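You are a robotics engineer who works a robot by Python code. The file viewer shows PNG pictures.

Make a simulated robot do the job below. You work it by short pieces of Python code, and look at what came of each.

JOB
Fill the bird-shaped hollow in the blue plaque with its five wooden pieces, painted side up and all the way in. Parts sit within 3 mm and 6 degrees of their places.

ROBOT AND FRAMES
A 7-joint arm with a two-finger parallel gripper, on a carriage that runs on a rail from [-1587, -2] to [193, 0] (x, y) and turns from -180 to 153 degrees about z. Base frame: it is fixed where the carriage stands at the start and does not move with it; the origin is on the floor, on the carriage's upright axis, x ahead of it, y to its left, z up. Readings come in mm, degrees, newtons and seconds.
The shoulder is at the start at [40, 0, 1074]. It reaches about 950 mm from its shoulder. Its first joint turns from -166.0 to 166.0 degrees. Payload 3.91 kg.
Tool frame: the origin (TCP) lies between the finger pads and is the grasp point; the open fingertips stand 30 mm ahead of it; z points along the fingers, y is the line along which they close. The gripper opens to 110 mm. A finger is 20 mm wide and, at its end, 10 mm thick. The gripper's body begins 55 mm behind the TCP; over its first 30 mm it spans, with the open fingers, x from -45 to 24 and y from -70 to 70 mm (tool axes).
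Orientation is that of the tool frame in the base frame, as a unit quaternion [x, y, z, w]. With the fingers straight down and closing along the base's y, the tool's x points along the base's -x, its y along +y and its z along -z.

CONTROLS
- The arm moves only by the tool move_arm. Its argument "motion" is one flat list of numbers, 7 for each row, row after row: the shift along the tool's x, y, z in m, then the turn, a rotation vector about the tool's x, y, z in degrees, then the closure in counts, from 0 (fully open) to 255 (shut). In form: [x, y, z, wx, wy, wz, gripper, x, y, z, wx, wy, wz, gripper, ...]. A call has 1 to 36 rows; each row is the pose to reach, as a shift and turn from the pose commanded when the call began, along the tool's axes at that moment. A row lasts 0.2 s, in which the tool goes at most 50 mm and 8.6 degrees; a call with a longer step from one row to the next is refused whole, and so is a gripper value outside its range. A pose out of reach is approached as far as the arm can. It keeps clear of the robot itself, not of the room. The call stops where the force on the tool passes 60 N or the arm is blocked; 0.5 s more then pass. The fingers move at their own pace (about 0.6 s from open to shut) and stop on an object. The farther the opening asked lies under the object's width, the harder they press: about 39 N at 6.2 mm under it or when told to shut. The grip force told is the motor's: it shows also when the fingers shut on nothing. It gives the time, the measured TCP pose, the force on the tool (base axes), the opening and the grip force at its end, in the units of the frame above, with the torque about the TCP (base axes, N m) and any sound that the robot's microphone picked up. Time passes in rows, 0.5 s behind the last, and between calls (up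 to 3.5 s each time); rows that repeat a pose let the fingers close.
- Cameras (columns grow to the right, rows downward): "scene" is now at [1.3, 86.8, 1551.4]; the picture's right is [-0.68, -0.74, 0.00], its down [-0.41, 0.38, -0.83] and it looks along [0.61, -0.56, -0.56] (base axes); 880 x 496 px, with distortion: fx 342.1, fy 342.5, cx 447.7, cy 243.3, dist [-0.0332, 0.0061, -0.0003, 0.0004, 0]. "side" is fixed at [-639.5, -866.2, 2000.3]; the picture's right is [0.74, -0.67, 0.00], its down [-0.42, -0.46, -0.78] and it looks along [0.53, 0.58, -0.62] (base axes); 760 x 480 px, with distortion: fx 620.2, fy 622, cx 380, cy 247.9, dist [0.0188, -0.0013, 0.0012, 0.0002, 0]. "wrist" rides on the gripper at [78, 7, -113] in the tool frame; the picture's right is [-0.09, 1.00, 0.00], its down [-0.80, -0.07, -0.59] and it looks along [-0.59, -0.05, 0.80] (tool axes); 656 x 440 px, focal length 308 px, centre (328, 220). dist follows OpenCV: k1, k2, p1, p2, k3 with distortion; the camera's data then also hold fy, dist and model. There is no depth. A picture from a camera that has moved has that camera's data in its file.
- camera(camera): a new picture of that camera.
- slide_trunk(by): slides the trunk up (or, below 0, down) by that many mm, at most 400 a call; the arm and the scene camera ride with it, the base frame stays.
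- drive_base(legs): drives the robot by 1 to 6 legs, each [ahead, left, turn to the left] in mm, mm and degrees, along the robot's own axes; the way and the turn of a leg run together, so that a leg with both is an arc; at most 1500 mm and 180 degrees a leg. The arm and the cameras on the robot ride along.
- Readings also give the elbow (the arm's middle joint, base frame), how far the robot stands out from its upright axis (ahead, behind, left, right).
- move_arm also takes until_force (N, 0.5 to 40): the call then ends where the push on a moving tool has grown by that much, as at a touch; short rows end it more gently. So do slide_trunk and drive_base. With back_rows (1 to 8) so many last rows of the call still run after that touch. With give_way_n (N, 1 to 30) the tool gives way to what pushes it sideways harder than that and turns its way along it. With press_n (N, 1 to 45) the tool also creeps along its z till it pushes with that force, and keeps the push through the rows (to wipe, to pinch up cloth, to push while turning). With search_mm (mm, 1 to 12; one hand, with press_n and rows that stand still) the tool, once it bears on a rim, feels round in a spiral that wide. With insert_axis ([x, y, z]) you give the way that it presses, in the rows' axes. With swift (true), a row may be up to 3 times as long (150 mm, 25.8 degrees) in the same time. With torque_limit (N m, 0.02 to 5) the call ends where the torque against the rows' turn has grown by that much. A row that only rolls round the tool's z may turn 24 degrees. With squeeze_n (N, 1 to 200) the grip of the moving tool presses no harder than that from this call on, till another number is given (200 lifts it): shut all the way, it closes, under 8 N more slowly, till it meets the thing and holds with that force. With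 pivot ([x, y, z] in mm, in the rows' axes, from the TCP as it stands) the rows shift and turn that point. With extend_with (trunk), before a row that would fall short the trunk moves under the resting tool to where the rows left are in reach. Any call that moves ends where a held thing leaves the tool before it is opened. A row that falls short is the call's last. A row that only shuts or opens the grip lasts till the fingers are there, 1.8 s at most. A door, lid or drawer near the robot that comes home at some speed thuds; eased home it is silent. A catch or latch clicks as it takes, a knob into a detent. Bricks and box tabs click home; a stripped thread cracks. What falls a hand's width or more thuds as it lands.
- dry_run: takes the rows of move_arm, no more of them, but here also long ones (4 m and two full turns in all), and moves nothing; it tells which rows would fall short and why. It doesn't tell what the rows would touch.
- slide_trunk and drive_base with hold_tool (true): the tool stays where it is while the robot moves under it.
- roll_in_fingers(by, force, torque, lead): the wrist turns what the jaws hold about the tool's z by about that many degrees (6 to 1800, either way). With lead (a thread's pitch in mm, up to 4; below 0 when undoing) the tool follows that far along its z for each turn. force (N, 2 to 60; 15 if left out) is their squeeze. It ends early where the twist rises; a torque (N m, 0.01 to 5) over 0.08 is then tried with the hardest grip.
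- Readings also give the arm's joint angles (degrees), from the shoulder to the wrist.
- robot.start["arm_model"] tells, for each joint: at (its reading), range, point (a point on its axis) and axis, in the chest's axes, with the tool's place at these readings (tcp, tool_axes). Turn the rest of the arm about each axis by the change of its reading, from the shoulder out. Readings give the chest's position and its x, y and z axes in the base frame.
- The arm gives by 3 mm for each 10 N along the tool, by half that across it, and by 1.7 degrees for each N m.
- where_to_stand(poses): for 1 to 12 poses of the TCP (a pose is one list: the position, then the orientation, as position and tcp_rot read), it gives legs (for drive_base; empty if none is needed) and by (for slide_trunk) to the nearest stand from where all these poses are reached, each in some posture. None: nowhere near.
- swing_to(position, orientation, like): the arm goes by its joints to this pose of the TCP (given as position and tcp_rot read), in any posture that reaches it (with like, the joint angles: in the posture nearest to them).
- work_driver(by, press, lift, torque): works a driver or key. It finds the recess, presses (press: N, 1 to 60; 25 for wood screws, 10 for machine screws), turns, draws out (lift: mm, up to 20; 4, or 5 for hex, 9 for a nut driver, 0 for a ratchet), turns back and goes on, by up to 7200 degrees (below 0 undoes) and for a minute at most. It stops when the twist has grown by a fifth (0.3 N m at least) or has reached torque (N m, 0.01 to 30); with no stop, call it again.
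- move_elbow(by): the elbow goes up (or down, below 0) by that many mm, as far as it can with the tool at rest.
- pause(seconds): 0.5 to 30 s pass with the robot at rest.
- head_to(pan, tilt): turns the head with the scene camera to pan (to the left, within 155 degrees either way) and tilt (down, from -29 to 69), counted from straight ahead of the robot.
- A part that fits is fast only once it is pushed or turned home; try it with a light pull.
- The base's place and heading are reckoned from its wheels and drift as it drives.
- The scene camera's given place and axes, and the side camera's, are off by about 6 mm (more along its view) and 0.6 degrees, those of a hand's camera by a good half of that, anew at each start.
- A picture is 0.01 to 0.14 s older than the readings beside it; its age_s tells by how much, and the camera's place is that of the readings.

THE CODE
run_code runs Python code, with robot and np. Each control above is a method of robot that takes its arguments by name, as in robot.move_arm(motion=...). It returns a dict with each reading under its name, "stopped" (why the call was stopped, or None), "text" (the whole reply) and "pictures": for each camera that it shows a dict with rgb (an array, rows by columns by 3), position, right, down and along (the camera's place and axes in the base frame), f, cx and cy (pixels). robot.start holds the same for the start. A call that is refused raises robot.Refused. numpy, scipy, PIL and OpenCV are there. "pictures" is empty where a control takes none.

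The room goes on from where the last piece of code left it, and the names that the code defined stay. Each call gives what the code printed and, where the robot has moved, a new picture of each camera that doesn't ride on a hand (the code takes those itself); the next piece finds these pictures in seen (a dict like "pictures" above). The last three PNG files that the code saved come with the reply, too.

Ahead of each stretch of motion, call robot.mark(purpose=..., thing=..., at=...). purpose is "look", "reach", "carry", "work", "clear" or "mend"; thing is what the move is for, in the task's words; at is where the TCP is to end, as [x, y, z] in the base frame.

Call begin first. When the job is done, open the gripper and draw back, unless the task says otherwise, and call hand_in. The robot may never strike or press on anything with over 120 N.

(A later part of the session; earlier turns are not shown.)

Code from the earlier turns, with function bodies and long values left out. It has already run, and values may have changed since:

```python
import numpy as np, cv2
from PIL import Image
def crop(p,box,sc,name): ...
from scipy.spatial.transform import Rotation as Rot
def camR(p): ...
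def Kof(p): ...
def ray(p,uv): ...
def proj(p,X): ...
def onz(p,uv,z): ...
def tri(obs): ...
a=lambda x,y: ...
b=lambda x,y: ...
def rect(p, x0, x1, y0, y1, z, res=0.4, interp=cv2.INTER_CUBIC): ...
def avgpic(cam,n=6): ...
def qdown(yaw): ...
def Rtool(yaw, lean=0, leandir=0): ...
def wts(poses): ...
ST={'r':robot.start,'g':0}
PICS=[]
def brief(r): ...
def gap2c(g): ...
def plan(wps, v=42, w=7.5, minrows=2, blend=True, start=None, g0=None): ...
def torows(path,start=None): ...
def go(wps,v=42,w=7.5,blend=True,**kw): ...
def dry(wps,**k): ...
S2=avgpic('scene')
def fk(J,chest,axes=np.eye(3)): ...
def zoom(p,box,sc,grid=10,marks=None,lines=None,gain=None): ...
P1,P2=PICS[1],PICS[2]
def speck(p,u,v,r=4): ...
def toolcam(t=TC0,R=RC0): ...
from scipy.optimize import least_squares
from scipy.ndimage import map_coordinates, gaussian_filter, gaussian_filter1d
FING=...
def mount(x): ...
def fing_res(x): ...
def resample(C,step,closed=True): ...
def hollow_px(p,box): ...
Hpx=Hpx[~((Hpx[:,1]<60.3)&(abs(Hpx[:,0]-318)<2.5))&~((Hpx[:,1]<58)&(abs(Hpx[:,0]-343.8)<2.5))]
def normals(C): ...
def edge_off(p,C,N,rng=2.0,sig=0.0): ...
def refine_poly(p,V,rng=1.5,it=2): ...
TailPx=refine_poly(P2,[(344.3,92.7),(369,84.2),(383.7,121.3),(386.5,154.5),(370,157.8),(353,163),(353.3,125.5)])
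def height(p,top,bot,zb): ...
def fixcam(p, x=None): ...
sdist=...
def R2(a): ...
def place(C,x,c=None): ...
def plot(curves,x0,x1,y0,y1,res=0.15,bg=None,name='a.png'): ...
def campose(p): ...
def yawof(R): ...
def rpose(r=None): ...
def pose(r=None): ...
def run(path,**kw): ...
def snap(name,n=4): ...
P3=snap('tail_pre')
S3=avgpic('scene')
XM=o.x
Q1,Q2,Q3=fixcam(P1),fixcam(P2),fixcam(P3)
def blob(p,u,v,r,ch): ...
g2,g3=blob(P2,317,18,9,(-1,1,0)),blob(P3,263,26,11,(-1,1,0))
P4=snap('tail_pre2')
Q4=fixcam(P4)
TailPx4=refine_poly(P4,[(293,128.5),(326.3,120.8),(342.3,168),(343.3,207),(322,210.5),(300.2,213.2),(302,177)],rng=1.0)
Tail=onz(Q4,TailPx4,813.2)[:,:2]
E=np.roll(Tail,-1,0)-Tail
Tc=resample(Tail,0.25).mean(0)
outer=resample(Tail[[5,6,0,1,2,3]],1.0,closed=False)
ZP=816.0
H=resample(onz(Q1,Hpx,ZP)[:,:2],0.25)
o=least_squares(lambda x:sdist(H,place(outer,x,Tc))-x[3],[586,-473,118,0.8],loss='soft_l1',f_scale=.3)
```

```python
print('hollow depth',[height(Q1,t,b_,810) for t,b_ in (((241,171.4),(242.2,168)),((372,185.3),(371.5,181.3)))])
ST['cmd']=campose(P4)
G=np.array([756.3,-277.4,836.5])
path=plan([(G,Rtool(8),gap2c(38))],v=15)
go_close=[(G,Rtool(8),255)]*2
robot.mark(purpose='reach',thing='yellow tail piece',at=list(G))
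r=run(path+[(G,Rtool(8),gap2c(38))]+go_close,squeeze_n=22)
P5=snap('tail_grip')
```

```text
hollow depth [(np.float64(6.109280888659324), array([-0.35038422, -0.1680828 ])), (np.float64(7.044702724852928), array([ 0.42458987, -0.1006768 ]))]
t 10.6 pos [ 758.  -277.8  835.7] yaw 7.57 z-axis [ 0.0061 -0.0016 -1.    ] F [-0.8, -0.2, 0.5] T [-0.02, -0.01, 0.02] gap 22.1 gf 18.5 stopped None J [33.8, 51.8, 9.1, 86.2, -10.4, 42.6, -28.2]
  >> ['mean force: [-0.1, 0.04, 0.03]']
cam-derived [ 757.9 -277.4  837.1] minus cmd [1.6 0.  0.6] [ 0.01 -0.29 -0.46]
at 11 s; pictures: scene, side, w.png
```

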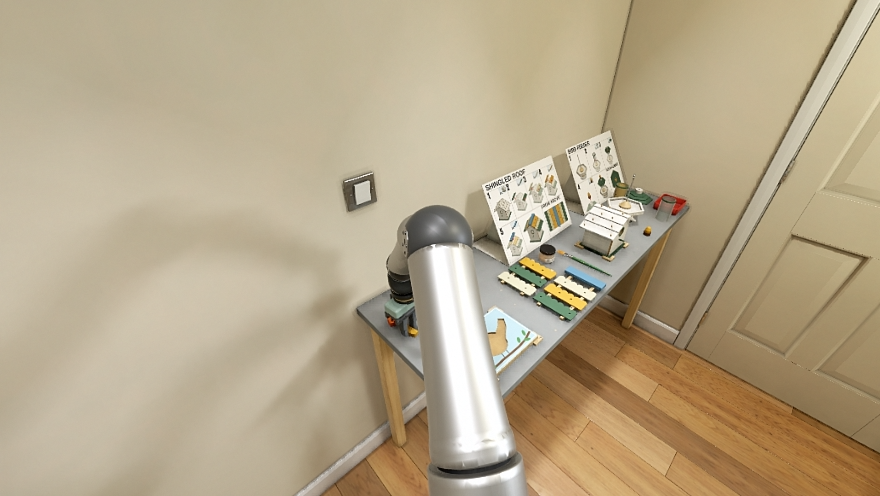

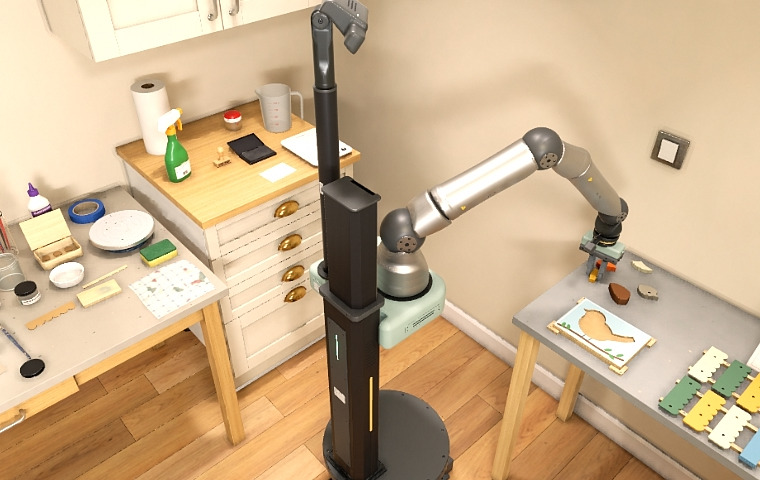

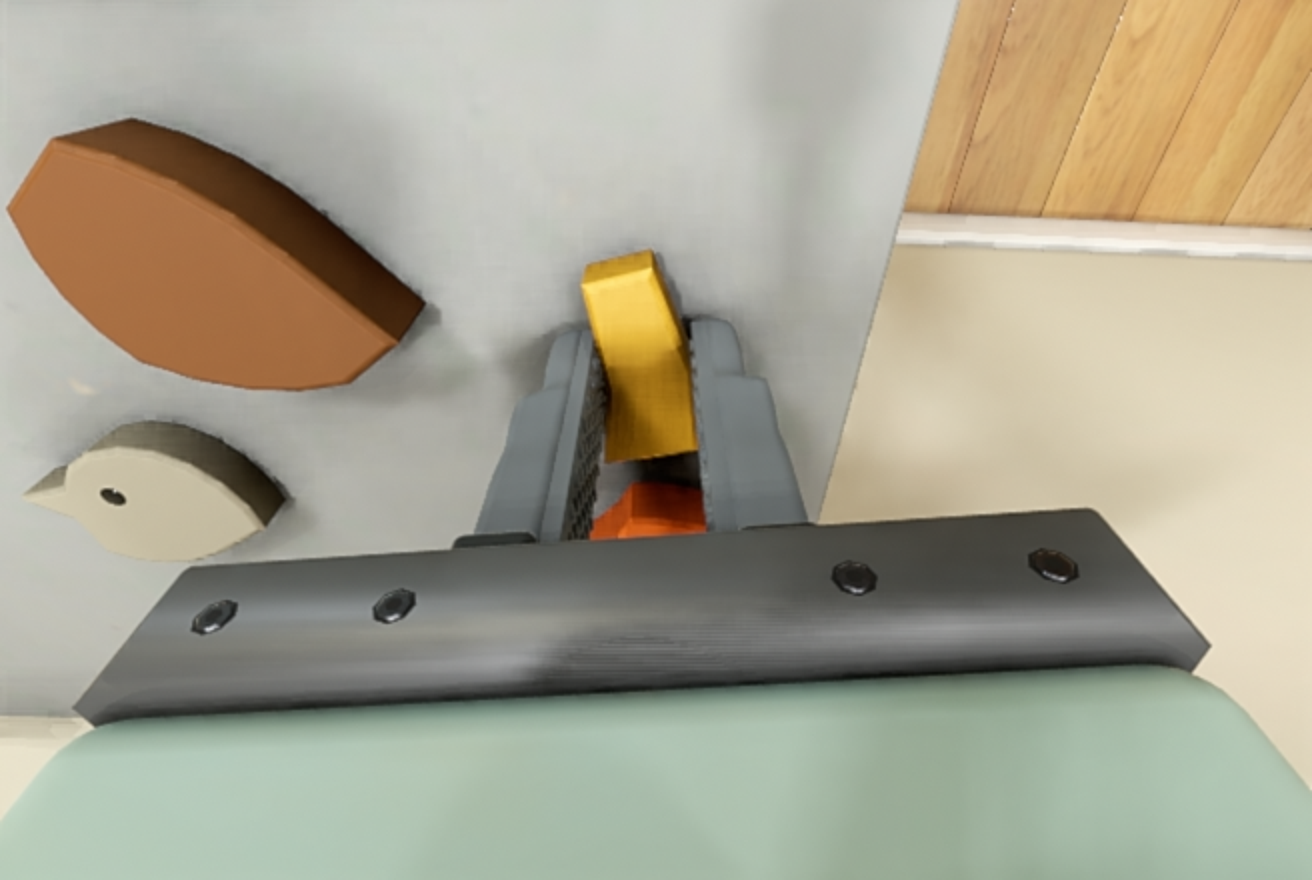

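```python
def comp(A,B): return (A[0]+A[1].apply(B[0]),A[1]*B[1])
def inv(A): return (-A[1].inv().apply(A[0]),A[1].inv())
def pert(A,x): return (A[0]+np.array(x[:3]),Rot.from_rotvec(np.radians(x[3:6]))*A[1])
def dif(A,B): return np.r_[A[0]-B[0],np.degrees((A[1]*B[1].inv()).as_rotvec())]
A3=lambda p,y:(np.array(p,float),Rtool(y))
rels=[comp(inv((PICS[0]['tp'],PICS[0]['tR'])),A3((565,-415,950),0)),comp(inv((P1['tp'],P1['tR'])),A3((695,-290,915),5)),comp(inv(campose(P2)),P3['cmd']),comp(inv(P3['cmd']),P4['cmd']),comp(inv(campose(P4)),P5['cmd'])]
def chain(x):
    T=[pert(campose(P3),x)]
    for r_ in rels[3:]: T.append(comp(T[-1],r_))
    for r_ in rels[2::-1]: T.insert(0,comp(T[0],inv(r_)))
    return T
def cres(x):
    T=chain(x);return np.concatenate([np.r_[dif(campose(p),t),dif((p['tp'],p['tR']),t)]/np.array([.8]*3+[.25]*3+[1.]*3+[.25]*3) for p,t in zip(PICS[1:],T[1:])])
o=least_squares(cres,np.zeros(6));TT=chain(o.x)
for p,t in zip(PICS,TT): p['T']=t;print(p['name'],t[0].round(1),round(yawof(t[1]),2),t[1].as_matrix()[:,2].round(4),'cam',dif(campose(p),t).round(2),'tcp',dif((p['tp'],p['tR']),t).round(2))
def cam(p,T=None,x=None):
    t,R=mount(XM if x is None else x);T=p['T'] if T is None else T;M=(T[1]*R).as_matrix()
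    q=dict(p);q.update(position=T[0]+T[1].apply(t),right=M[:,0],down=M[:,1],along=M[:,2],cx=327.5,cy=219.5);return q
C1,C2,C3,C4,C5=[cam(p) for p in PICS[1:6]]
print('green',tri([(C2,g2),(C3,g3)]))
print('speck',tri([(C1,(315.9,249.9)),(C2,(129.06,147.8)),(C3,blob(P3,13,162,6,(1,0,-1)))]))
print('speck2',tri([(C3,blob(P3,68,242,6,(1,0,-1))),(C4,blob(P4,54,171,7,(1,0,-1))),(C5,blob(P5,39,193,7,(1,0,-1)))]))
print('brown bot',tri([(C1,(365.2,242.3)),(C2,(196.5,139.3)),(C3,(104.3,160.5)),(C4,(89,44.6))]))
print('brown top',tri([(C1,(366.3,255.2)),(C2,(185.8,150.6)),(C3,(80.5,178)),(C4,(56.3,51.6))]))
print('brown bot2',tri([(C2,(272.6,184.8)),(C3,(206.2,221.2)),(C4,(219.3,135.7))]))
print('brown top2',tri([(C2,(269,197.2)),(C3,(195.6,241.8)),(C4,(207.8,151.2))]))
zoom(P5,(270,115,380,245),7).save('a.png')
```

```text
start2 [ 373.6 -402.1 1108.4] -0.25 [-9.e-04 -5.e-04 -1.e+00] cam [ 0.56 -0.09 -0.41 -0.08  0.01  0.25] tcp [ 0.28  0.64  0.76  0.03 -0.05  0.02]
plaque1 [ 564.6 -415.8  949.1] -0.02 [-9.e-04 -5.e-04 -1.e+00] cam [-0.54 -1.17  0.16  0.03 -0.08 -0.17] tcp [-1.47 -0.1  -1.77  0.03 -0.05 -0.21]
pieces1 [ 696.  -289.4  916.6] 5.21 [-9.e-04 -5.e-04 -1.e+00] cam [ 0.69  0.72  1.36 -0.07  0.21 -0.17] tcp [ 1.22 -0.46  0.71 -0.1   0.17 -0.16]
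tail_pre [ 692.  -259.6  858.7] 11.17 [ 0.0036  0.0012 -1.    ] cam [ 0.43  0.82  0.66 -0.04 -0.02  0.11] tcp [-0.53 -0.93 -1.46 -0.05 -0.02  0.08]
tail_pre2 [ 757.4 -276.5  854.9] 9.17 [ 0.0036  0.0012 -1.    ] cam [-0.86  0.26 -0.37 -0.04  0.21  0.39] tcp [-0.6   0.26  0.52  0.06  0.1   0.23]
tail_grip [ 757.2 -277.6  836.9] 7.61 [ 3.6e-03  7.0e-04 -1.0e+00] cam [ 0.66  0.25  0.23 -0.03 -0.09 -0.07] tcp [ 0.78 -0.15 -1.17 -0.13 -0.14 -0.05]
green (array([ 632.35596217, -293.55466482,  798.28143105]), [np.float64(0.16258067071422996), np.float64(0.16258067071446933)])
speck (array([ 715.4716084 , -439.35846647,  800.91709135]), [np.float64(0.6953970221072856), np.float64(0.4266934784268372), np.float64(0.8226397317324267)])
speck2 (array([ 776.28052634, -431.87612095,  800.12015289]), [np.float64(0.18671088977282665), np.float64(0.5282309498381038), np.float64(0.3941115512897973)])
brown bot (array([ 707.72844386, -385.05114375,  803.00450971]), [np.float64(0.48580911565162815), np.float64(0.3549648478947731), np.float64(0.7704035990061157), np.float64(0.39665845629554153)])
brown top (array([ 707.91588483, -385.8334412 ,  823.04119645]), [np.float64(0.5005882266031276), np.float64(0.4559645688008571), np.float64(0.533311457099321), np.float64(0.3187726279538465)])
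brown bot2 (array([ 747.65012941, -332.96319501,  800.60693025]), [np.float64(0.6779209266717768), np.float64(0.4464291749415242), np.float64(0.5803584354796067)])
brown top2 (array([ 746.47547945, -332.37433518,  822.6110927 ]), [np.float64(0.4361873238967925), np.float64(0.19861730258649402), np.float64(0.5078848167570401)])
at 11 s; pictures: a.png
```

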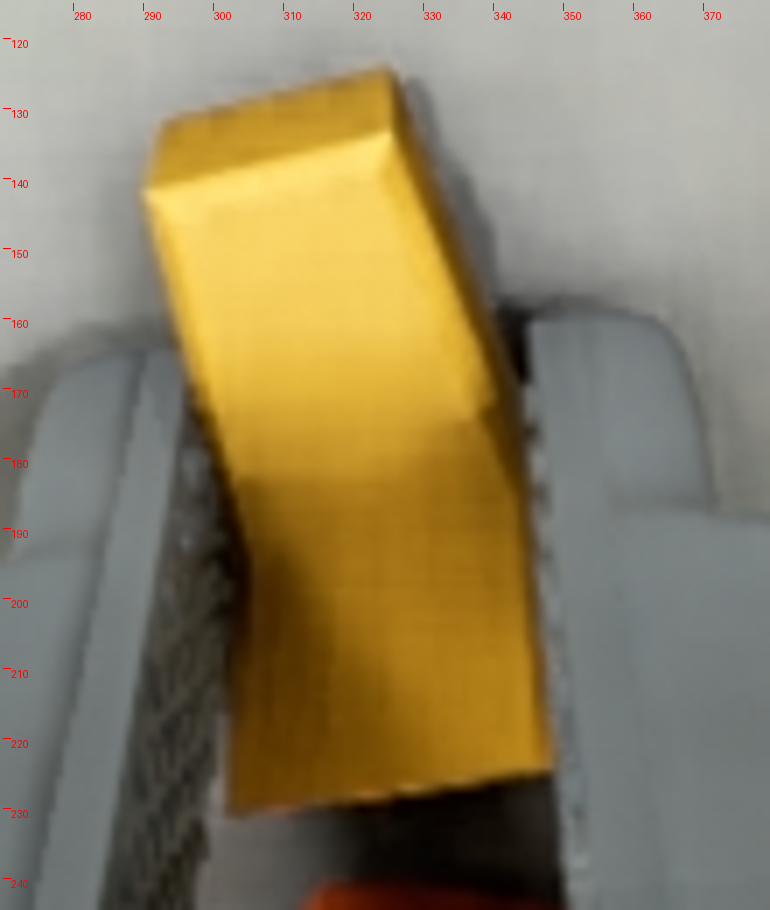

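```python
def avgT(A,B,w=.5): return pert(A,w*dif(B,A))
for p in PICS: p['T']=avgT(p['T'],campose(p))
ST['cmd']=P5['T']
C1,C2,C3,C4,C5=[cam(p) for p in PICS[1:6]]
def prof_off(img,C,N,rng,sign=0):
    t=np.arange(-rng-1,rng+1.01,0.1);T=np.c_[-N[:,1],N[:,0]];prof=0
    img=img[...,None] if img.ndim==2 else img
    for w_ in (-1,0,1):
        Q=C[:,None]+t[None,:,None]*N[:,None]+w_*0.7*T[:,None]
        prof=prof+np.stack([map_coordinates(img[...,c],[Q[...,1],Q[...,0]],order=3,mode='nearest') for c in range(img.shape[2])],-1)/3
    d=prof[:,12:]-prof[:,:-12];tt=t[6:-6]
    g=np.linalg.norm(d,axis=-1) if sign==0 else sign*d[...,0]
    loc=np.zeros_like(g,bool);loc[:,1:-1]=(g[:,1:-1]>=g[:,:-2])&(g[:,1:-1]>=g[:,2:])
    sc=np.where(loc,g*np.exp(-.5*(tt/rng)**2),-1);i=sc.argmax(1);k=np.arange(len(i))
    return tt[i],np.where(sc[k,i]>0,g[k,i],0)
def alimg(p): return p['f32'][...,2]-0.56*p['f32'][...,0]
def isblue(p,uv):
    c=np.stack([map_coordinates(p['f32'][...,k],[uv[:,1],uv[:,0]],order=1,mode='constant') for k in range(3)],-1)
    return (c[:,2]-c[:,0]>5)&(c[:,2]>150)&(c[:,1]>140)
# plaque model: hollow rim + painted leaves and branch
def plaque_model(c,z):
    out=[]
    Hs=resample(Hpx,1.5);Hs=np.c_[gaussian_filter1d(Hs[:,0],.7,mode='wrap'),gaussian_filter1d(Hs[:,1],.7,mode='wrap')];curves=[Hs]
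    f=c['f32'];m=((f[...,2]<165)&(f[...,1]<215)).astype(np.uint8);reg=np.zeros_like(m)
    cv2.fillPoly(reg,[np.array([(176,36),(457,2),(452,60),(400,56),(340,50),(300,55),(262,80),(200,96)],np.int32)],1)
    m=cv2.morphologyEx(m*reg,cv2.MORPH_OPEN,np.ones((3,3)));U=cv2.resize(gaussian_filter(m.astype(np.float32),.8),None,fx=4,fy=4,interpolation=cv2.INTER_CUBIC)
    for k in cv2.findContours((U>.45).astype(np.uint8),cv2.RETR_EXTERNAL,cv2.CHAIN_APPROX_NONE)[0]:
        if len(k)>150:
            k=resample((k[:,0]+.5)/4-.5,1.5);curves.append(np.c_[gaussian_filter1d(k[:,0],1,mode='wrap'),gaussian_filter1d(k[:,1],1,mode='wrap')])
    for j,k in enumerate(curves):
        N=normals(k);off,g=prof_off(alimg(c),k,N,1.5,1);ok=(g>15)&isblue(c,k+3*N);k2=k+off[:,None]*N
        X=onz(c,k2,z);Xn=onz(c,k2+np.c_[-N[:,1],N[:,0]],z)-X;Nw=np.c_[Xn[:,1],-Xn[:,0]];Nw/=np.linalg.norm(Nw,axis=1,keepdims=True)
        Nw*=np.sign(((onz(c,k2+N,z)-X)[:,:2]*Nw).sum(1))[:,None]
        out.append(np.c_[X,Nw,np.full(len(X),j)][ok])
    return np.vstack(out)
ZP=816.3
PM=plaque_model(C1,ZP);print(PM.shape,np.unique(PM[:,5],return_counts=True))
H=resample(onz(C1,Hpx,ZP)[:,:2],0.25)
def pixnormal(c,X,Nw):
    uv=proj(c,X);t=proj(c,X+0.5*np.c_[-Nw[:,1],Nw[:,0],np.zeros(len(X))])-uv;n=np.c_[t[:,1],-t[:,0]];n/=np.linalg.norm(n,axis=1,keepdims=True)
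    n*=np.sign(((proj(c,X+0.5*np.c_[Nw,np.zeros(len(X))])-uv)*n).sum(1))[:,None];return uv,n
def fit_plaque(p,T0=None,mask=None,rngs=(8,5,3,1.5,1.2),verbose=True):
    T0=T0 or avgT(p['cmd'],campose(p));x=np.zeros(6);al=alimg(p)
    for rng in rngs:
        c=cam(p,pert(T0,x));uv,n=pixnormal(c,PM[:,:3],PM[:,3:5])
        ok=(uv[:,0]>4)&(uv[:,0]<651)&(uv[:,1]>4)&(uv[:,1]<283-uv[:,0]*0.066)&(((PM[:,:3]-c['position'])@c['along'])>30)
        if mask is not None: ok&=mask[np.clip(uv[:,1].round().astype(int),0,439),np.clip(uv[:,0].round().astype(int),0,655)]==0
        i=np.where(ok)[0];off,g=prof_off(al,uv[i],n[i],rng,1);e=uv[i]+off[:,None]*n[i]
        k=(g>12)&isblue(p,e+3*n[i])&~isblue(p,e-3*n[i]);i=i[k];e=e[k]
        fun=lambda x:np.r_[((proj(cam(p,pert(T0,x)),PM[i,:3])-e)*n[i]).sum(1)/0.8,x[:3]/3,x[3:]/0.3]
        o=least_squares(fun,x,loss='soft_l1' if rng>2 else 'cauchy',f_scale=1.0);x=o.x
    res=o.fun[:-6]*0.8
    if verbose: print('plaque fit n',len(i),'hollow',int((PM[i,5]==0).sum()),'mad px %.2f'%np.median(abs(res)),'dx',x.round(2))
    p['T']=pert(T0,x);p['used']=e;return p['T']
# pieces: outline in own frame (centred), z of outline under the top
PC={}
Tail=onz(C4,TailPx4,812.8)[:,:2];Tc=resample(Tail,0.25).mean(0)
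PC['tail']=dict(V=Tail-Tc,h=12.8)
outer=resample(Tail[[5,6,0,1,2,3]],1.0,closed=False)
o=least_squares(lambda x:sdist(H,place(outer,x,Tc))-x[3],[586,-473,118,0.8],loss='soft_l1',f_scale=.3);print(o.x.round(2));PC['tail']['goal']=o.x[:3].copy()
def samples(V,step=1.0,skip=1.0):
    V=np.array(V);ar=np.sign((V[:,0]*np.roll(V[:,1],-1)-np.roll(V[:,0],-1)*V[:,1]).sum());P=[];N=[];I=[]
    for j,(A_,B_) in enumerate(zip(V,np.roll(V,-1,0))):
        L=np.linalg.norm(B_-A_);d=(B_-A_)/L;s_=np.arange(skip,L-skip+.01,step);P+=list(A_+np.outer(s_,d));N+=[np.array([d[1],-d[0]])*ar]*len(s_);I+=[j]*len(s_)
    return np.array(P),np.array(N),np.array(I)
def P3D(x): return (np.array([x[0],x[1],x[2]]),Rot.from_euler('z',x[5],degrees=True)*Rot.from_rotvec(np.radians([x[3],x[4],0])))
def fit_piece(p,name,B0,T=None,sig=(3,3,.7,.5,.5,4),edges=None,mask=None,rngs=(4,2.5,1.5,1.0),bottom=True,keep=None):
    # B0: pose of the piece's underside centre; returns the fitted pose
    c=cam(p,T);V=PC[name]['V'];h=PC[name]['h'];P,N,I=samples(V,0.7)
    if edges is not None: k=np.isin(I,edges);P,N,I=P[k],N[k],I[k]
    if keep is not None: k=keep(P,I);P,N,I=P[k],N[k],I[k]
    L=np.c_[P,np.full(len(P),h)];Nl=N
    if bottom:
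        Xb=B0[0]+B0[1].apply(np.c_[P,np.zeros(len(P))]);v=c['position']-Xb;vis=(B0[1].apply(np.c_[N,np.zeros(len(N))])*v).sum(1)/np.linalg.norm(v,axis=1)>0.2
        L=np.vstack([L,np.c_[P,np.zeros(len(P))][vis]]);Nl=np.vstack([N,N[vis]])
    x=np.zeros(6);W=lambda x:(lambda B:B[0]+B[1].apply(L))(pert(B0,x))
    for rng in rngs:
        B=pert(B0,x);uv,n=pixnormal(c,W(x),B[1].apply(np.c_[Nl,np.zeros(len(Nl))])[:,:2])
        ok=(uv[:,0]>3)&(uv[:,0]<652)&(uv[:,1]>3)&(uv[:,1]<286-uv[:,0]*0.066)
        if mask is not None: ok&=mask[np.clip(uv[:,1].round().astype(int),0,439),np.clip(uv[:,0].round().astype(int),0,655)]==0
        i=np.where(ok)[0];off,g=prof_off(p['f32'],uv[i],n[i],rng);k=g>8;i=i[k];e=uv[i]+off[k,None]*n[i]
        o=least_squares(lambda x:np.r_[((proj(c,W(x)[i])-e)*n[i]).sum(1)/1.0,x/np.array(sig)],x,loss='soft_l1' if rng>2 else 'cauchy',f_scale=.7);x=o.x
    print(name,'fit n',len(i),'mad px %.2f'%np.median(abs(o.fun[:-6])),'dx',x.round(2));p['pused']=e
    return pert(B0,x)
def outline(c,name,B,top=True):
    V=PC[name]['V'];V=np.vstack([V,V[:1]]);return proj(c,B[0]+B[1].apply(np.c_[V,np.full(len(V),PC[name]['h'] if top else 0)]))
def pyaw(B): M=B[1].as_matrix();return np.degrees(np.arctan2(M[1,0],M[0,0]))
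B5=fit_piece(P5,'tail',P3D([*Tc,800,0,0,0]),keep=lambda P,I:~((I==2)|((I==1)&(P[:,0]>-12))))
zoom(P5,(270,115,380,245),7,lines=[(outline(C5,'tail',B5),(255,0,255)),(outline(C5,'tail',B5,False),(0,0,255))]).save('a.png')
zoom(P1,(160,0,480,200),4,marks=proj(C1,PM[:,:3])).save('b.png')
INH=comp(inv(P5['T']),B5);print('in hand',INH[0].round(2))
def goalT(name,INH,zb,dxy=(0,0),dyaw=0):
    g=PC[name]['goal'];return comp(P3D([g[0]+dxy[0],g[1]+dxy[1],zb,0,0,g[2]+dyaw]),inv(INH))
Th=goalT('tail',INH,ZP+5);print(Th[0].round(1),yawof(Th[1]),Th[1].as_matrix()[:,2])
p0,R0=pose()
wp=[(p0+[0,0,42],R0,255),(Th[0]+[0,0,24],Th[1],255),(Th[0],Th[1],255)]
print(dry(wp))
```

```text
(923, 6) (array([0., 1., 2., 3.]), array([378,  43,  45, 457]))
[ 587.22 -471.92  118.78    0.94]
tail fit n 164 mad px 0.12 dx [-0.08 -0.14  0.17  0.18 -0.48 -0.15]
in hand [-2.07 -1.64 36.83]
[ 587.  -474.5  858.1] 126.50721525853332 [ 0.00431484 -0.00218941 -0.99998829]
every row is in reach
at 11 s; pictures: scene, side, a.png, b.png
```

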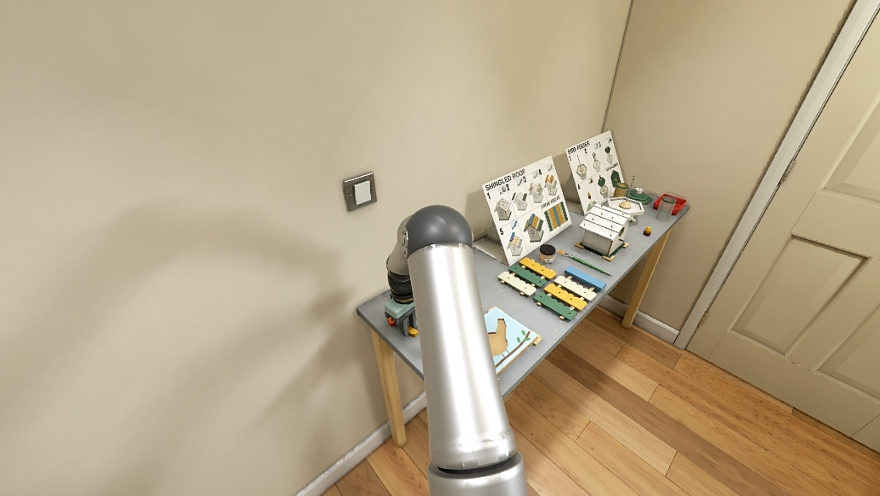

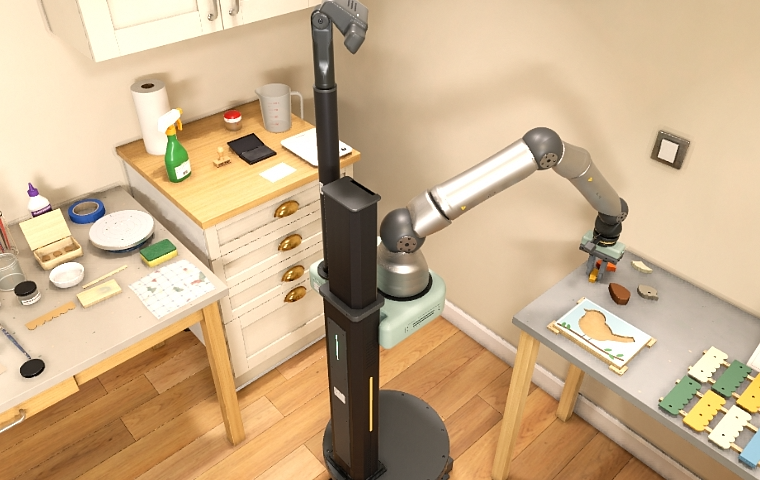

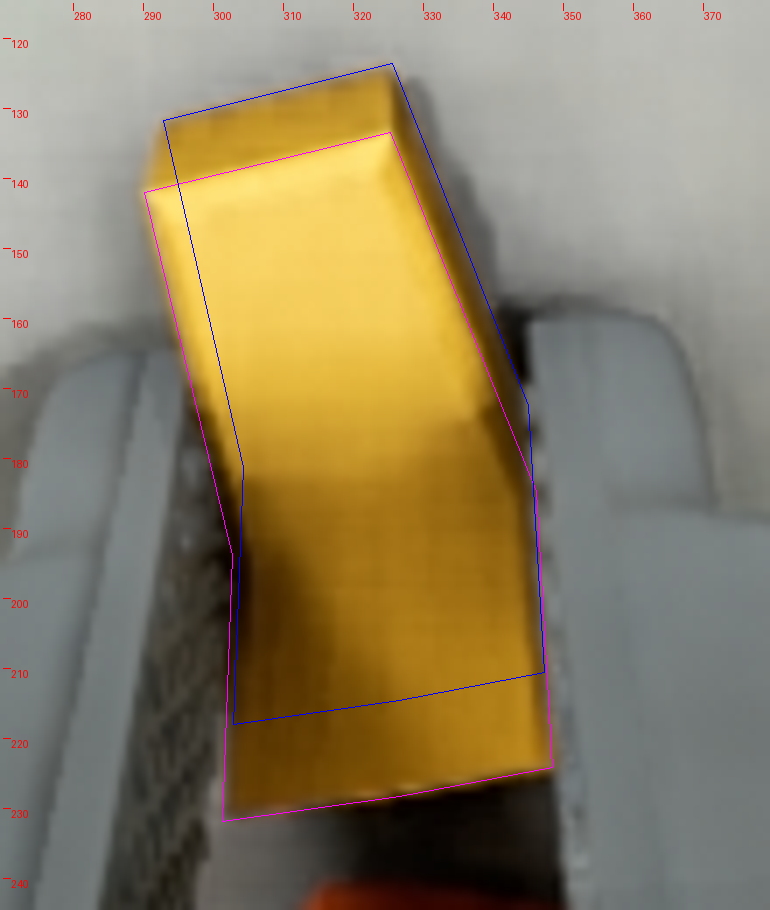

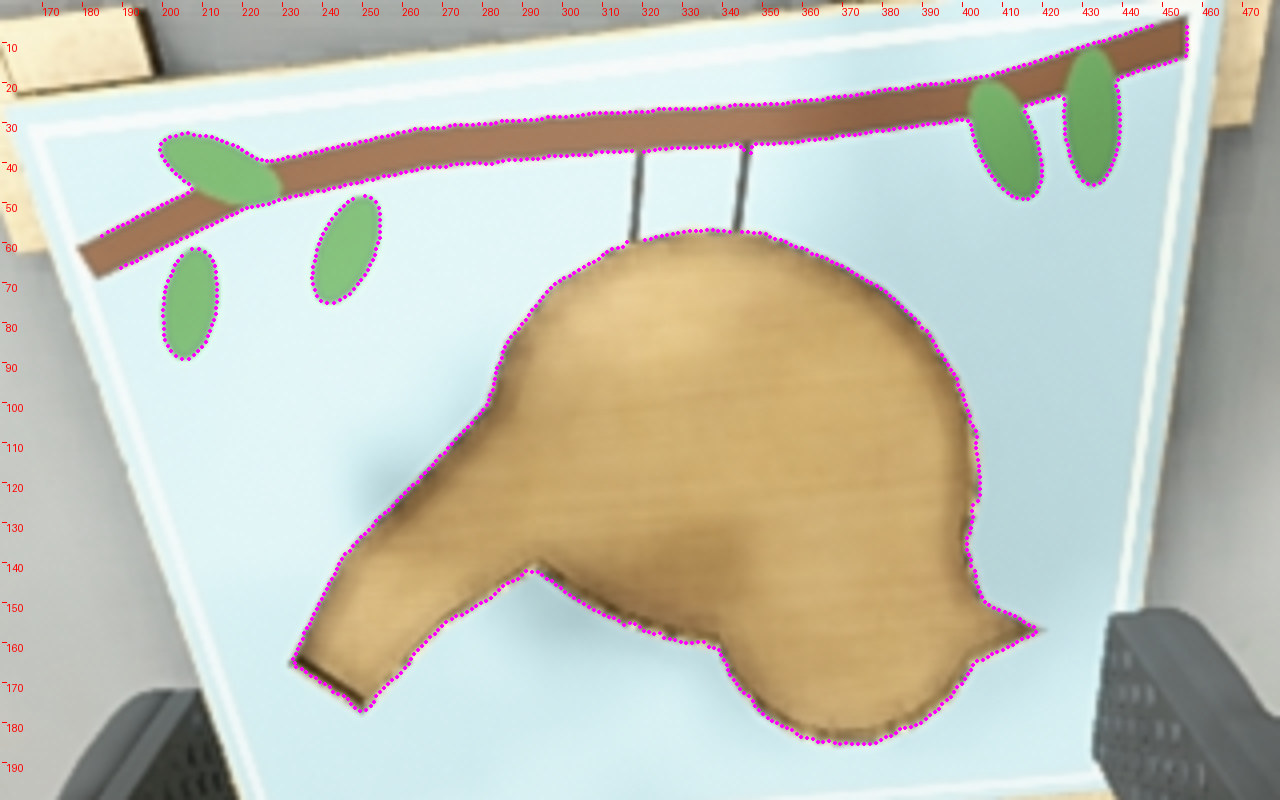

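```python
Th=goalT('tail',INH,ZP+6)
robot.mark(purpose='carry',thing='yellow tail piece',at=[float(x) for x in Th[0]-[0,0,12]])
go([(p0+[0,0,42],R0,255),(Th[0]+[0,0,22],Th[1],255),(Th[0],Th[1],255)],w=8)
P6=snap('tail_hover')
```

```text
t 14.6 pos [ 586.  -475.1  857.9] yaw 126.41 z-axis [ 0.0098 -0.0027 -0.9999] F [-0.1, -0.3, 0.3] T [-0.02, -0.01, -0.01] gap 22.0 gf 18.2 stopped None J [76.2, 54.8, 35.4, 87.0, -37.6, 50.0, -154.5]
cam-derived [ 586.8 -475.1  859.1] minus cmd [-0.2 -0.6 -0. ] [-0.05 -0.32 -0.13]
at 15 s; pictures: scene, side, w.png
```

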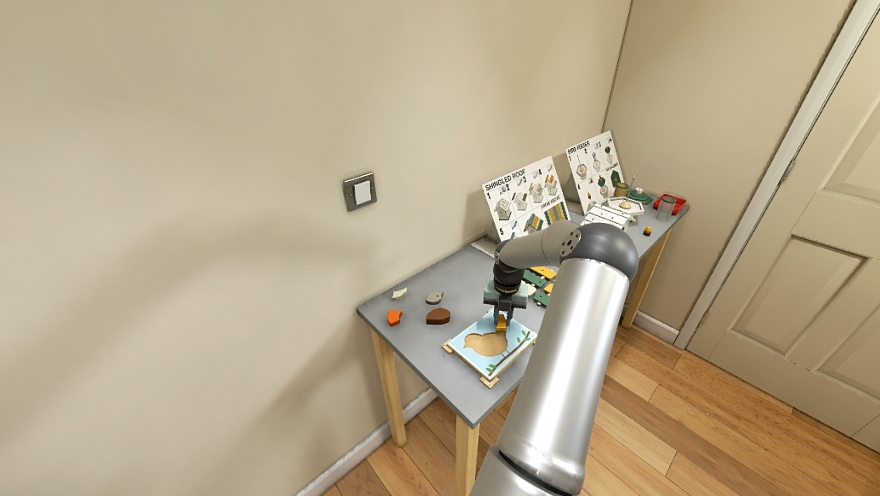

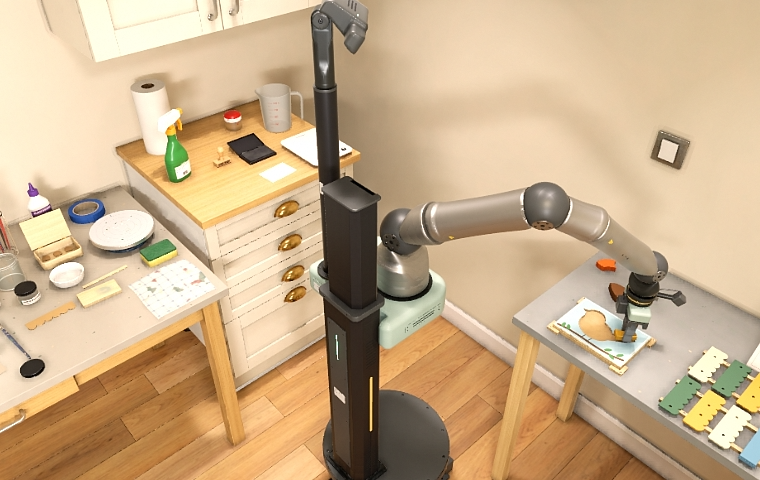

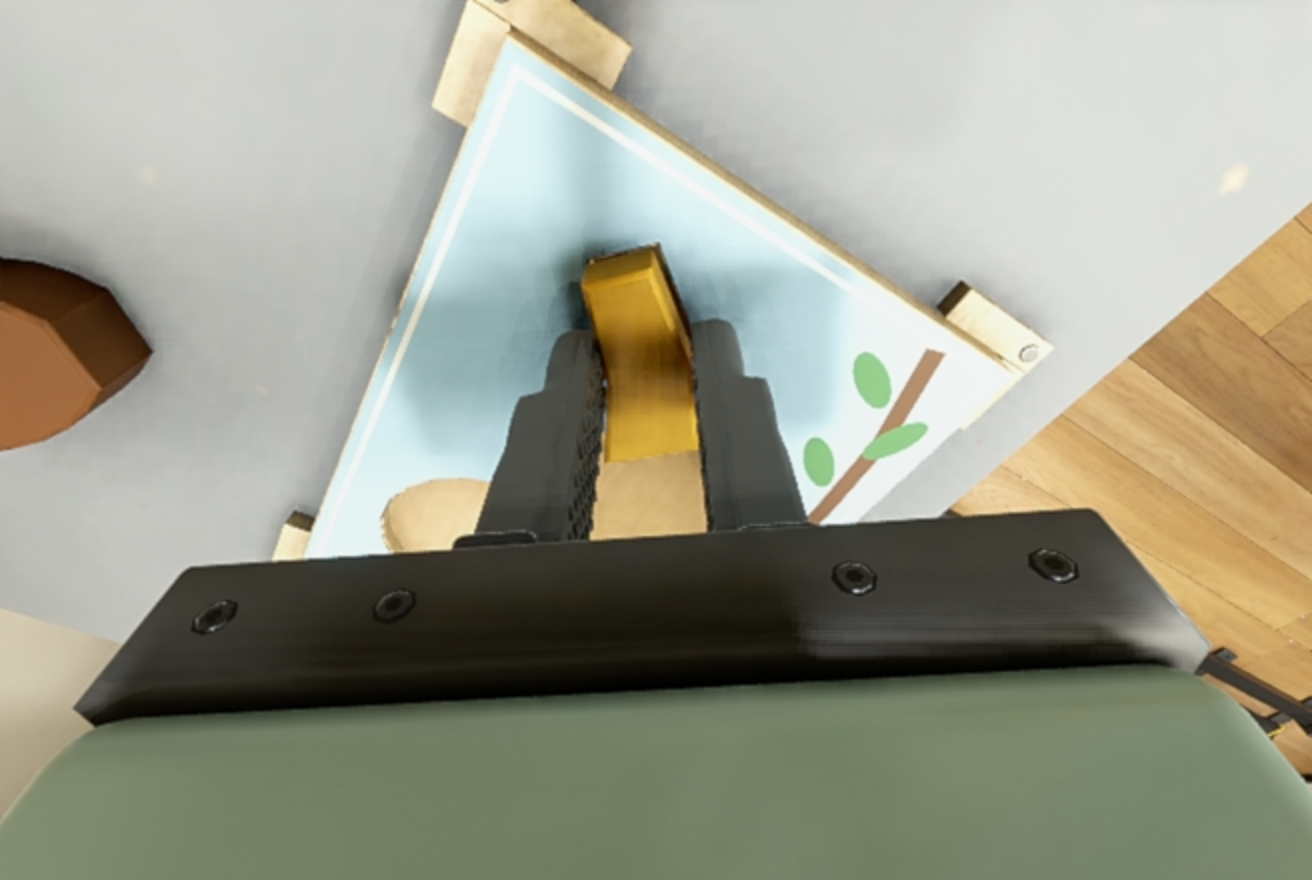

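```python
def ridge_off(p,C,N,rng,hw):
    img=p['f32'][...,0]; t=np.arange(-rng-8,rng+8.01,0.1);T=np.c_[-N[:,1],N[:,0]];prof=0
    for w_ in (-1,0,1):
        Q=C[:,None]+t[None,:,None]*N[:,None]+w_*1.0*T[:,None];prof=prof+map_coordinates(img,[Q[...,1],Q[...,0]],order=3,mode='nearest')/3
    prof=gaussian_filter1d(prof,6,axis=1);off=[];gg=[]
    for pr,h_ in zip(prof,hw):
        k=int(np.clip(h_*10,15,70));j=np.arange(80,len(t)-80);r_=2*pr[j]-pr[j-k]-pr[j+k];r2=np.minimum(pr[j]-pr[j-k],pr[j]-pr[j+k]);i=r2.argmax()
        lo=max(i-8,0);i=lo+r_[lo:i+9].argmax();off.append(t[j[i]]);gg.append(r2[i] if 0<i<len(j)-1 else 0)
    return np.array(off),np.array(gg)
corn=onz(C1,[(168.2,31.8),(458.3,3),(434.5,193),(228.3,209.6)],ZP)[:,:2];print(corn.round(1))
def border(c,corn,rng=2.5):
    P,N,I=samples(corn,2.0,4);X=np.c_[P,np.full(len(P),ZP)];uv,n=pixnormal(c,X,N)
    hw=np.abs(((proj(c,X+1.8*np.c_[N,0*I])-uv)*n).sum(1))
    ok=(uv[:,0]>8)&(uv[:,0]<647)&(uv[:,1]>6)&(uv[:,1]<280-uv[:,0]*0.066);i=np.where(ok)[0]
    off,g=ridge_off(c,uv[i],n[i],rng,hw[i]);e=uv[i]+off[:,None]*n[i];k=(g>5)&isblue(c,e-(hw[i,None]+1)*n[i])
    return X[i[k]],n[i[k]],e[k],I[i[k]]
for _ in range(2):
    X,n,e,I=border(C1,corn);Wp=onz(C1,e,ZP)[:,:2];Ls=[]
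    for j in range(4):
        l=cv2.fitLine(Wp[I==j].astype(np.float32),cv2.DIST_HUBER,0,.01,.01).ravel().astype(float);Ls.append(l)
    corn=np.array([np.linalg.solve(np.array([[-Ls[j-1][1],Ls[j-1][0]],[-Ls[j][1],Ls[j][0]]]),[-Ls[j-1][1]*Ls[j-1][2]+Ls[j-1][0]*Ls[j-1][3],-Ls[j][1]*Ls[j][2]+Ls[j][0]*Ls[j][3]]) for j in range(4)])
E=np.roll(corn,-1,0)-corn;print(corn.round(2),np.bincount(I),np.degrees(np.arctan2(E[:,1],E[:,0])).round(2),np.linalg.norm(E,axis=1).round(2))
CORN=corn
def fit_plaque(p,T0=None,mask=None,rngs=(7,4,2.5,1.5,1.2),verbose=True):
    T0=T0 or avgT(p['cmd'],campose(p));x=np.zeros(6);al=alimg(p)
    for rng in rngs:
        c=cam(p,pert(T0,x));uv,n=pixnormal(c,PM[:,:3],PM[:,3:5])
        ok=(uv[:,0]>4)&(uv[:,0]<651)&(uv[:,1]>4)&(uv[:,1]<283-uv[:,0]*0.066)&(((PM[:,:3]-c['position'])@c['along'])>30)
        if mask is not None: ok&=mask[np.clip(uv[:,1].round().astype(int),0,439),np.clip(uv[:,0].round().astype(int),0,655)]==0
        i=np.where(ok)[0];off,g=prof_off(al,uv[i],n[i],rng,1);e=uv[i]+off[:,None]*n[i]
        k=(g>12)&isblue(p,e+3*n[i])&~isblue(p,e-3*n[i]);i=i[k];e=e[k]
        Xb,nb,eb,_=border(c,CORN,rng)
        XX,nn,ee=np.vstack([PM[i,:3],Xb]),np.vstack([n[i],nb]),np.vstack([e,eb])
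        fun=lambda x:np.r_[((proj(cam(p,pert(T0,x)),XX)-ee)*nn).sum(1)/1.0,x[:3]/2,x[3:]/0.25]
        o=least_squares(fun,x,loss='soft_l1' if rng>2 else 'cauchy',f_scale=1.0);x=o.x
    res=o.fun[:-6]
    if verbose: print('plaque fit n',len(i),'hollow',int((PM[i,5]==0).sum()),'border',len(Xb),'mad px %.2f'%np.median(abs(res)),'dx',x.round(2))
    p['T']=pert(T0,x);p['used']=ee;return p['T']
def gripmask(p,grow=3):
    g=p['gap']/2;m=np.zeros((440,656),np.uint8);c=toolcam(*mount(XM))
    for sy in (1,-1):
        for (z0,z1,th) in ((30,12,11.5),(14,-55,17)):
            X=[(x,sy*(g+y),z) for x in (-10.5,10.5) for y in (0,th) for z in (z0,z1)]
            cv2.fillConvexPoly(m,cv2.convexHull(proj(c,X).round().astype(np.int32)),1)
    return cv2.dilate(m,np.ones((2*grow+1,2*grow+1))) if grow else m
def piecemask(c,name,B,grow=2):
    m=np.zeros((440,656),np.uint8);a_,b_=outline(c,name,B),outline(c,name,B,False)
    cv2.fillPoly(m,[a_.round().astype(np.int32)],1);cv2.fillPoly(m,[b_.round().astype(np.int32)],1)
    for j in range(len(a_)-1): cv2.fillConvexPoly(m,cv2.convexHull(np.array([a_[j],a_[j+1],b_[j+1],b_[j]]).round().astype(np.int32)),1)
    return cv2.dilate(m,np.ones((2*grow+1,2*grow+1)))
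m=gripmask(P6)|piecemask(cam(P6,P6['cmd']),'tail',comp(P6['cmd'],INH))
T6=fit_plaque(P6,mask=m);C6=cam(P6)
B6=fit_piece(P6,'tail',comp(T6,INH),sig=(.5,.5,.3,.5,.5,1),rngs=(1.5,1),keep=lambda P,I:~((I==2)|((I==1)&(P[:,0]>-12))))
print('piece',B6[0].round(2),round(pyaw(B6),2),'goal',PC['tail']['goal'].round(2),'tool',T6[0].round(2),T6[1].as_matrix()[:,2].round(4))
Hl=proj(C6,np.c_[H,np.full(len(H),ZP)])
zoom(P6,(140,0,540,290),3,marks=P6['used'],lines=[(Hl,(255,0,0))]).save('a.png')
zoom(P6,(270,105,380,245),7,lines=[(outline(C6,'tail',B6),(255,0,255)),(outline(C6,'tail',B6,False),(0,0,255)),(Hl,(255,0,0))],gain=(0,1.5)).save('b.png')
```

```text
[[ 499.9 -514.9]
 [ 501.2 -324.4]
 [ 643.5 -323.2]
 [ 644.4 -515.1]]
[[ 500.3  -515.14]
 [ 499.83 -324.05]
 [ 644.06 -323.58]
 [ 644.78 -515.02]] [77 47 92 66] [  90.14    0.19  -89.78 -179.95] [191.09 144.23 191.44 144.48]
plaque fit n 121 hollow 44 border 126 mad px 0.10 dx [ 1.95 -0.94 -0.82 -0.05 -0.04  0.13]
tail fit n 157 mad px 0.25 dx [ 0.25  0.24 -0.16 -0.21 -0.64 -0.6 ]
piece [ 589.45 -472.97  821.3 ] 118.24 goal [ 587.22 -471.92  118.78] tool [ 588.82 -475.71  858.29] [ 0.0079 -0.0035 -1.    ]
at 15 s; pictures: a.png, b.png
```

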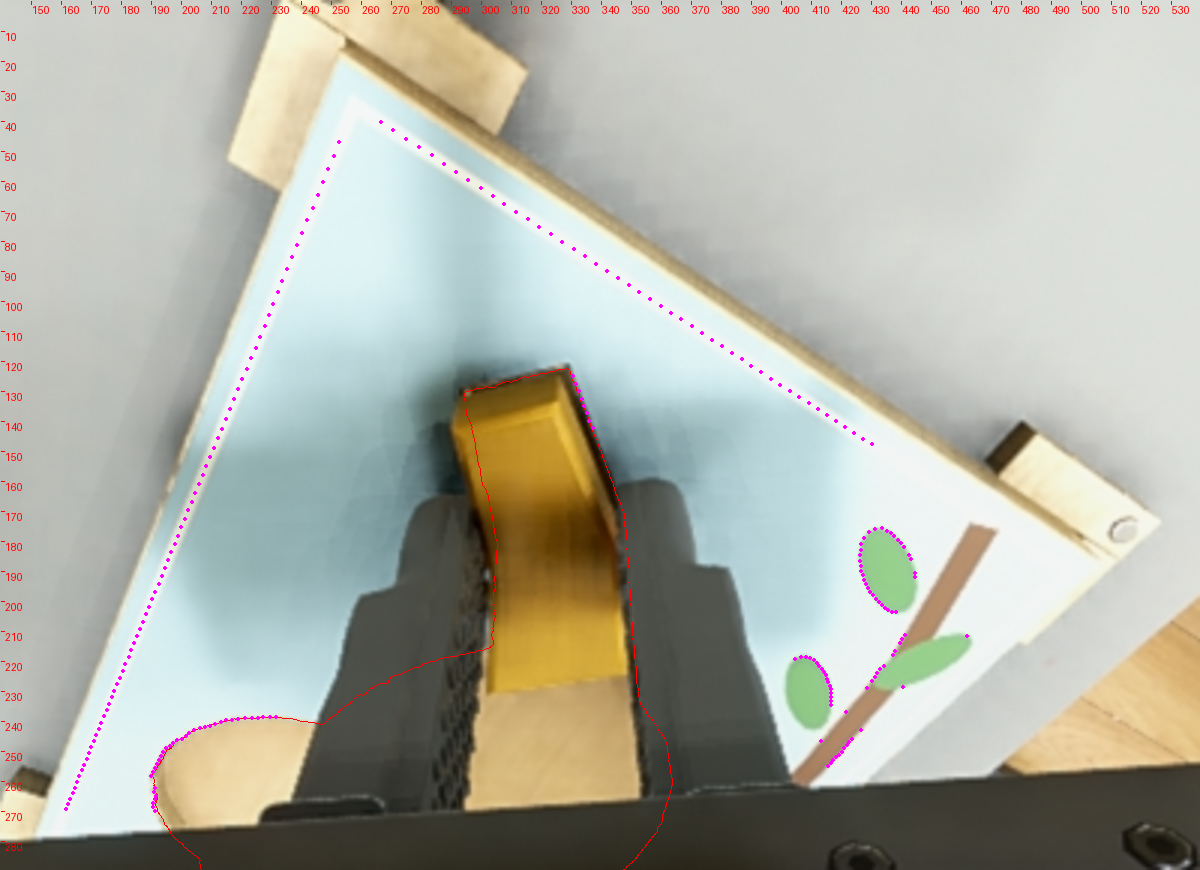

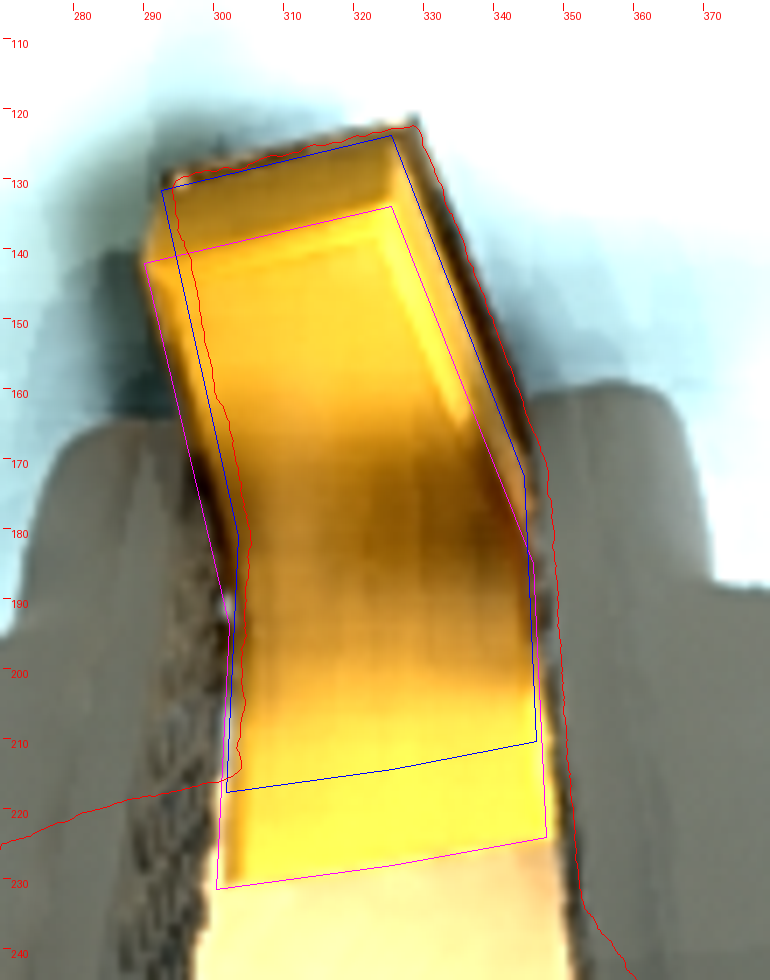

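```python
def toolfor(name,INH,zb,R=None,dxy=(0,0),dyaw=0):
    return goalT(name,INH,zb,dxy,dyaw)
def lower(name,INH,zs,dxy=(0,0),dyaw=0,g=255,**kw):
    path=[(*goalT(name,INH,z,dxy,dyaw),g) for z in zs]
    return run(path,**kw)
ST['cmd']=T6
INHt=INH
r=lower('tail',INH,[ZP+4.2,ZP+3,ZP+1.8,ZP+.6,ZP-.7,ZP-2,ZP-3.3,ZP-4.6,ZP-5.8,ZP-6.8,ZP-7.5,ZP-7.5],dxy=(-.2,.25),until_force=5)
P7=snap('tail_in')
m=gripmask(P7)|piecemask(cam(P7,P7['cmd']),'tail',comp(P7['cmd'],INH))
T7=fit_plaque(P7,mask=m);C7=cam(P7);B7=comp(T7,INH)
print('piece',B7[0].round(2),round(pyaw(B7),2),'goal',PC['tail']['goal'].round(2),'tool',T7[0].round(2))
Hl=proj(C7,np.c_[H,np.full(len(H),ZP)])
zoom(P7,(270,105,380,245),7,lines=[(outline(C7,'tail',B7),(255,0,255)),(Hl,(255,0,0))],gain=(0,1.3)).save('b.png')
```

```text
t 17.4 pos [ 584.5 -473.9  848.2] yaw 126.41 z-axis [ 0.0036  0.0027 -1.    ] F [-0.4, -0.3, 0.8] T [0.01, 0.0, 0.04] gap 22.0 gf 19.3 stopped stopped in row 11: the force on the tool changed by as much as was asked; the commanded pose now lies on the row's line, as far along as the tool got J [75.9, 55.6, 34.9, 86.9, -37.8, 49.7, -154.3]
  >> ["stopped in row 11: the force on the tool changed by as much as was asked; the commanded pose now lies on the row's line, as far along as the tool got"]
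  cmd reset to [ 585.4 -475.   848.9]
cam-derived [ 585.4 -475.   848.9] minus cmd [0. 0. 0.] [0. 0. 0.]
plaque fit n 50 hollow 34 border 117 mad px 0.10 dx [ 2.    0.71  0.15 -0.01  0.    0.15]
piece [ 587.56 -471.57  812.2 ] 118.8 goal [ 587.22 -471.92  118.78] tool [ 587.36 -474.25  849.03]
at 17 s; pictures: scene, side, w.png, b.png
```

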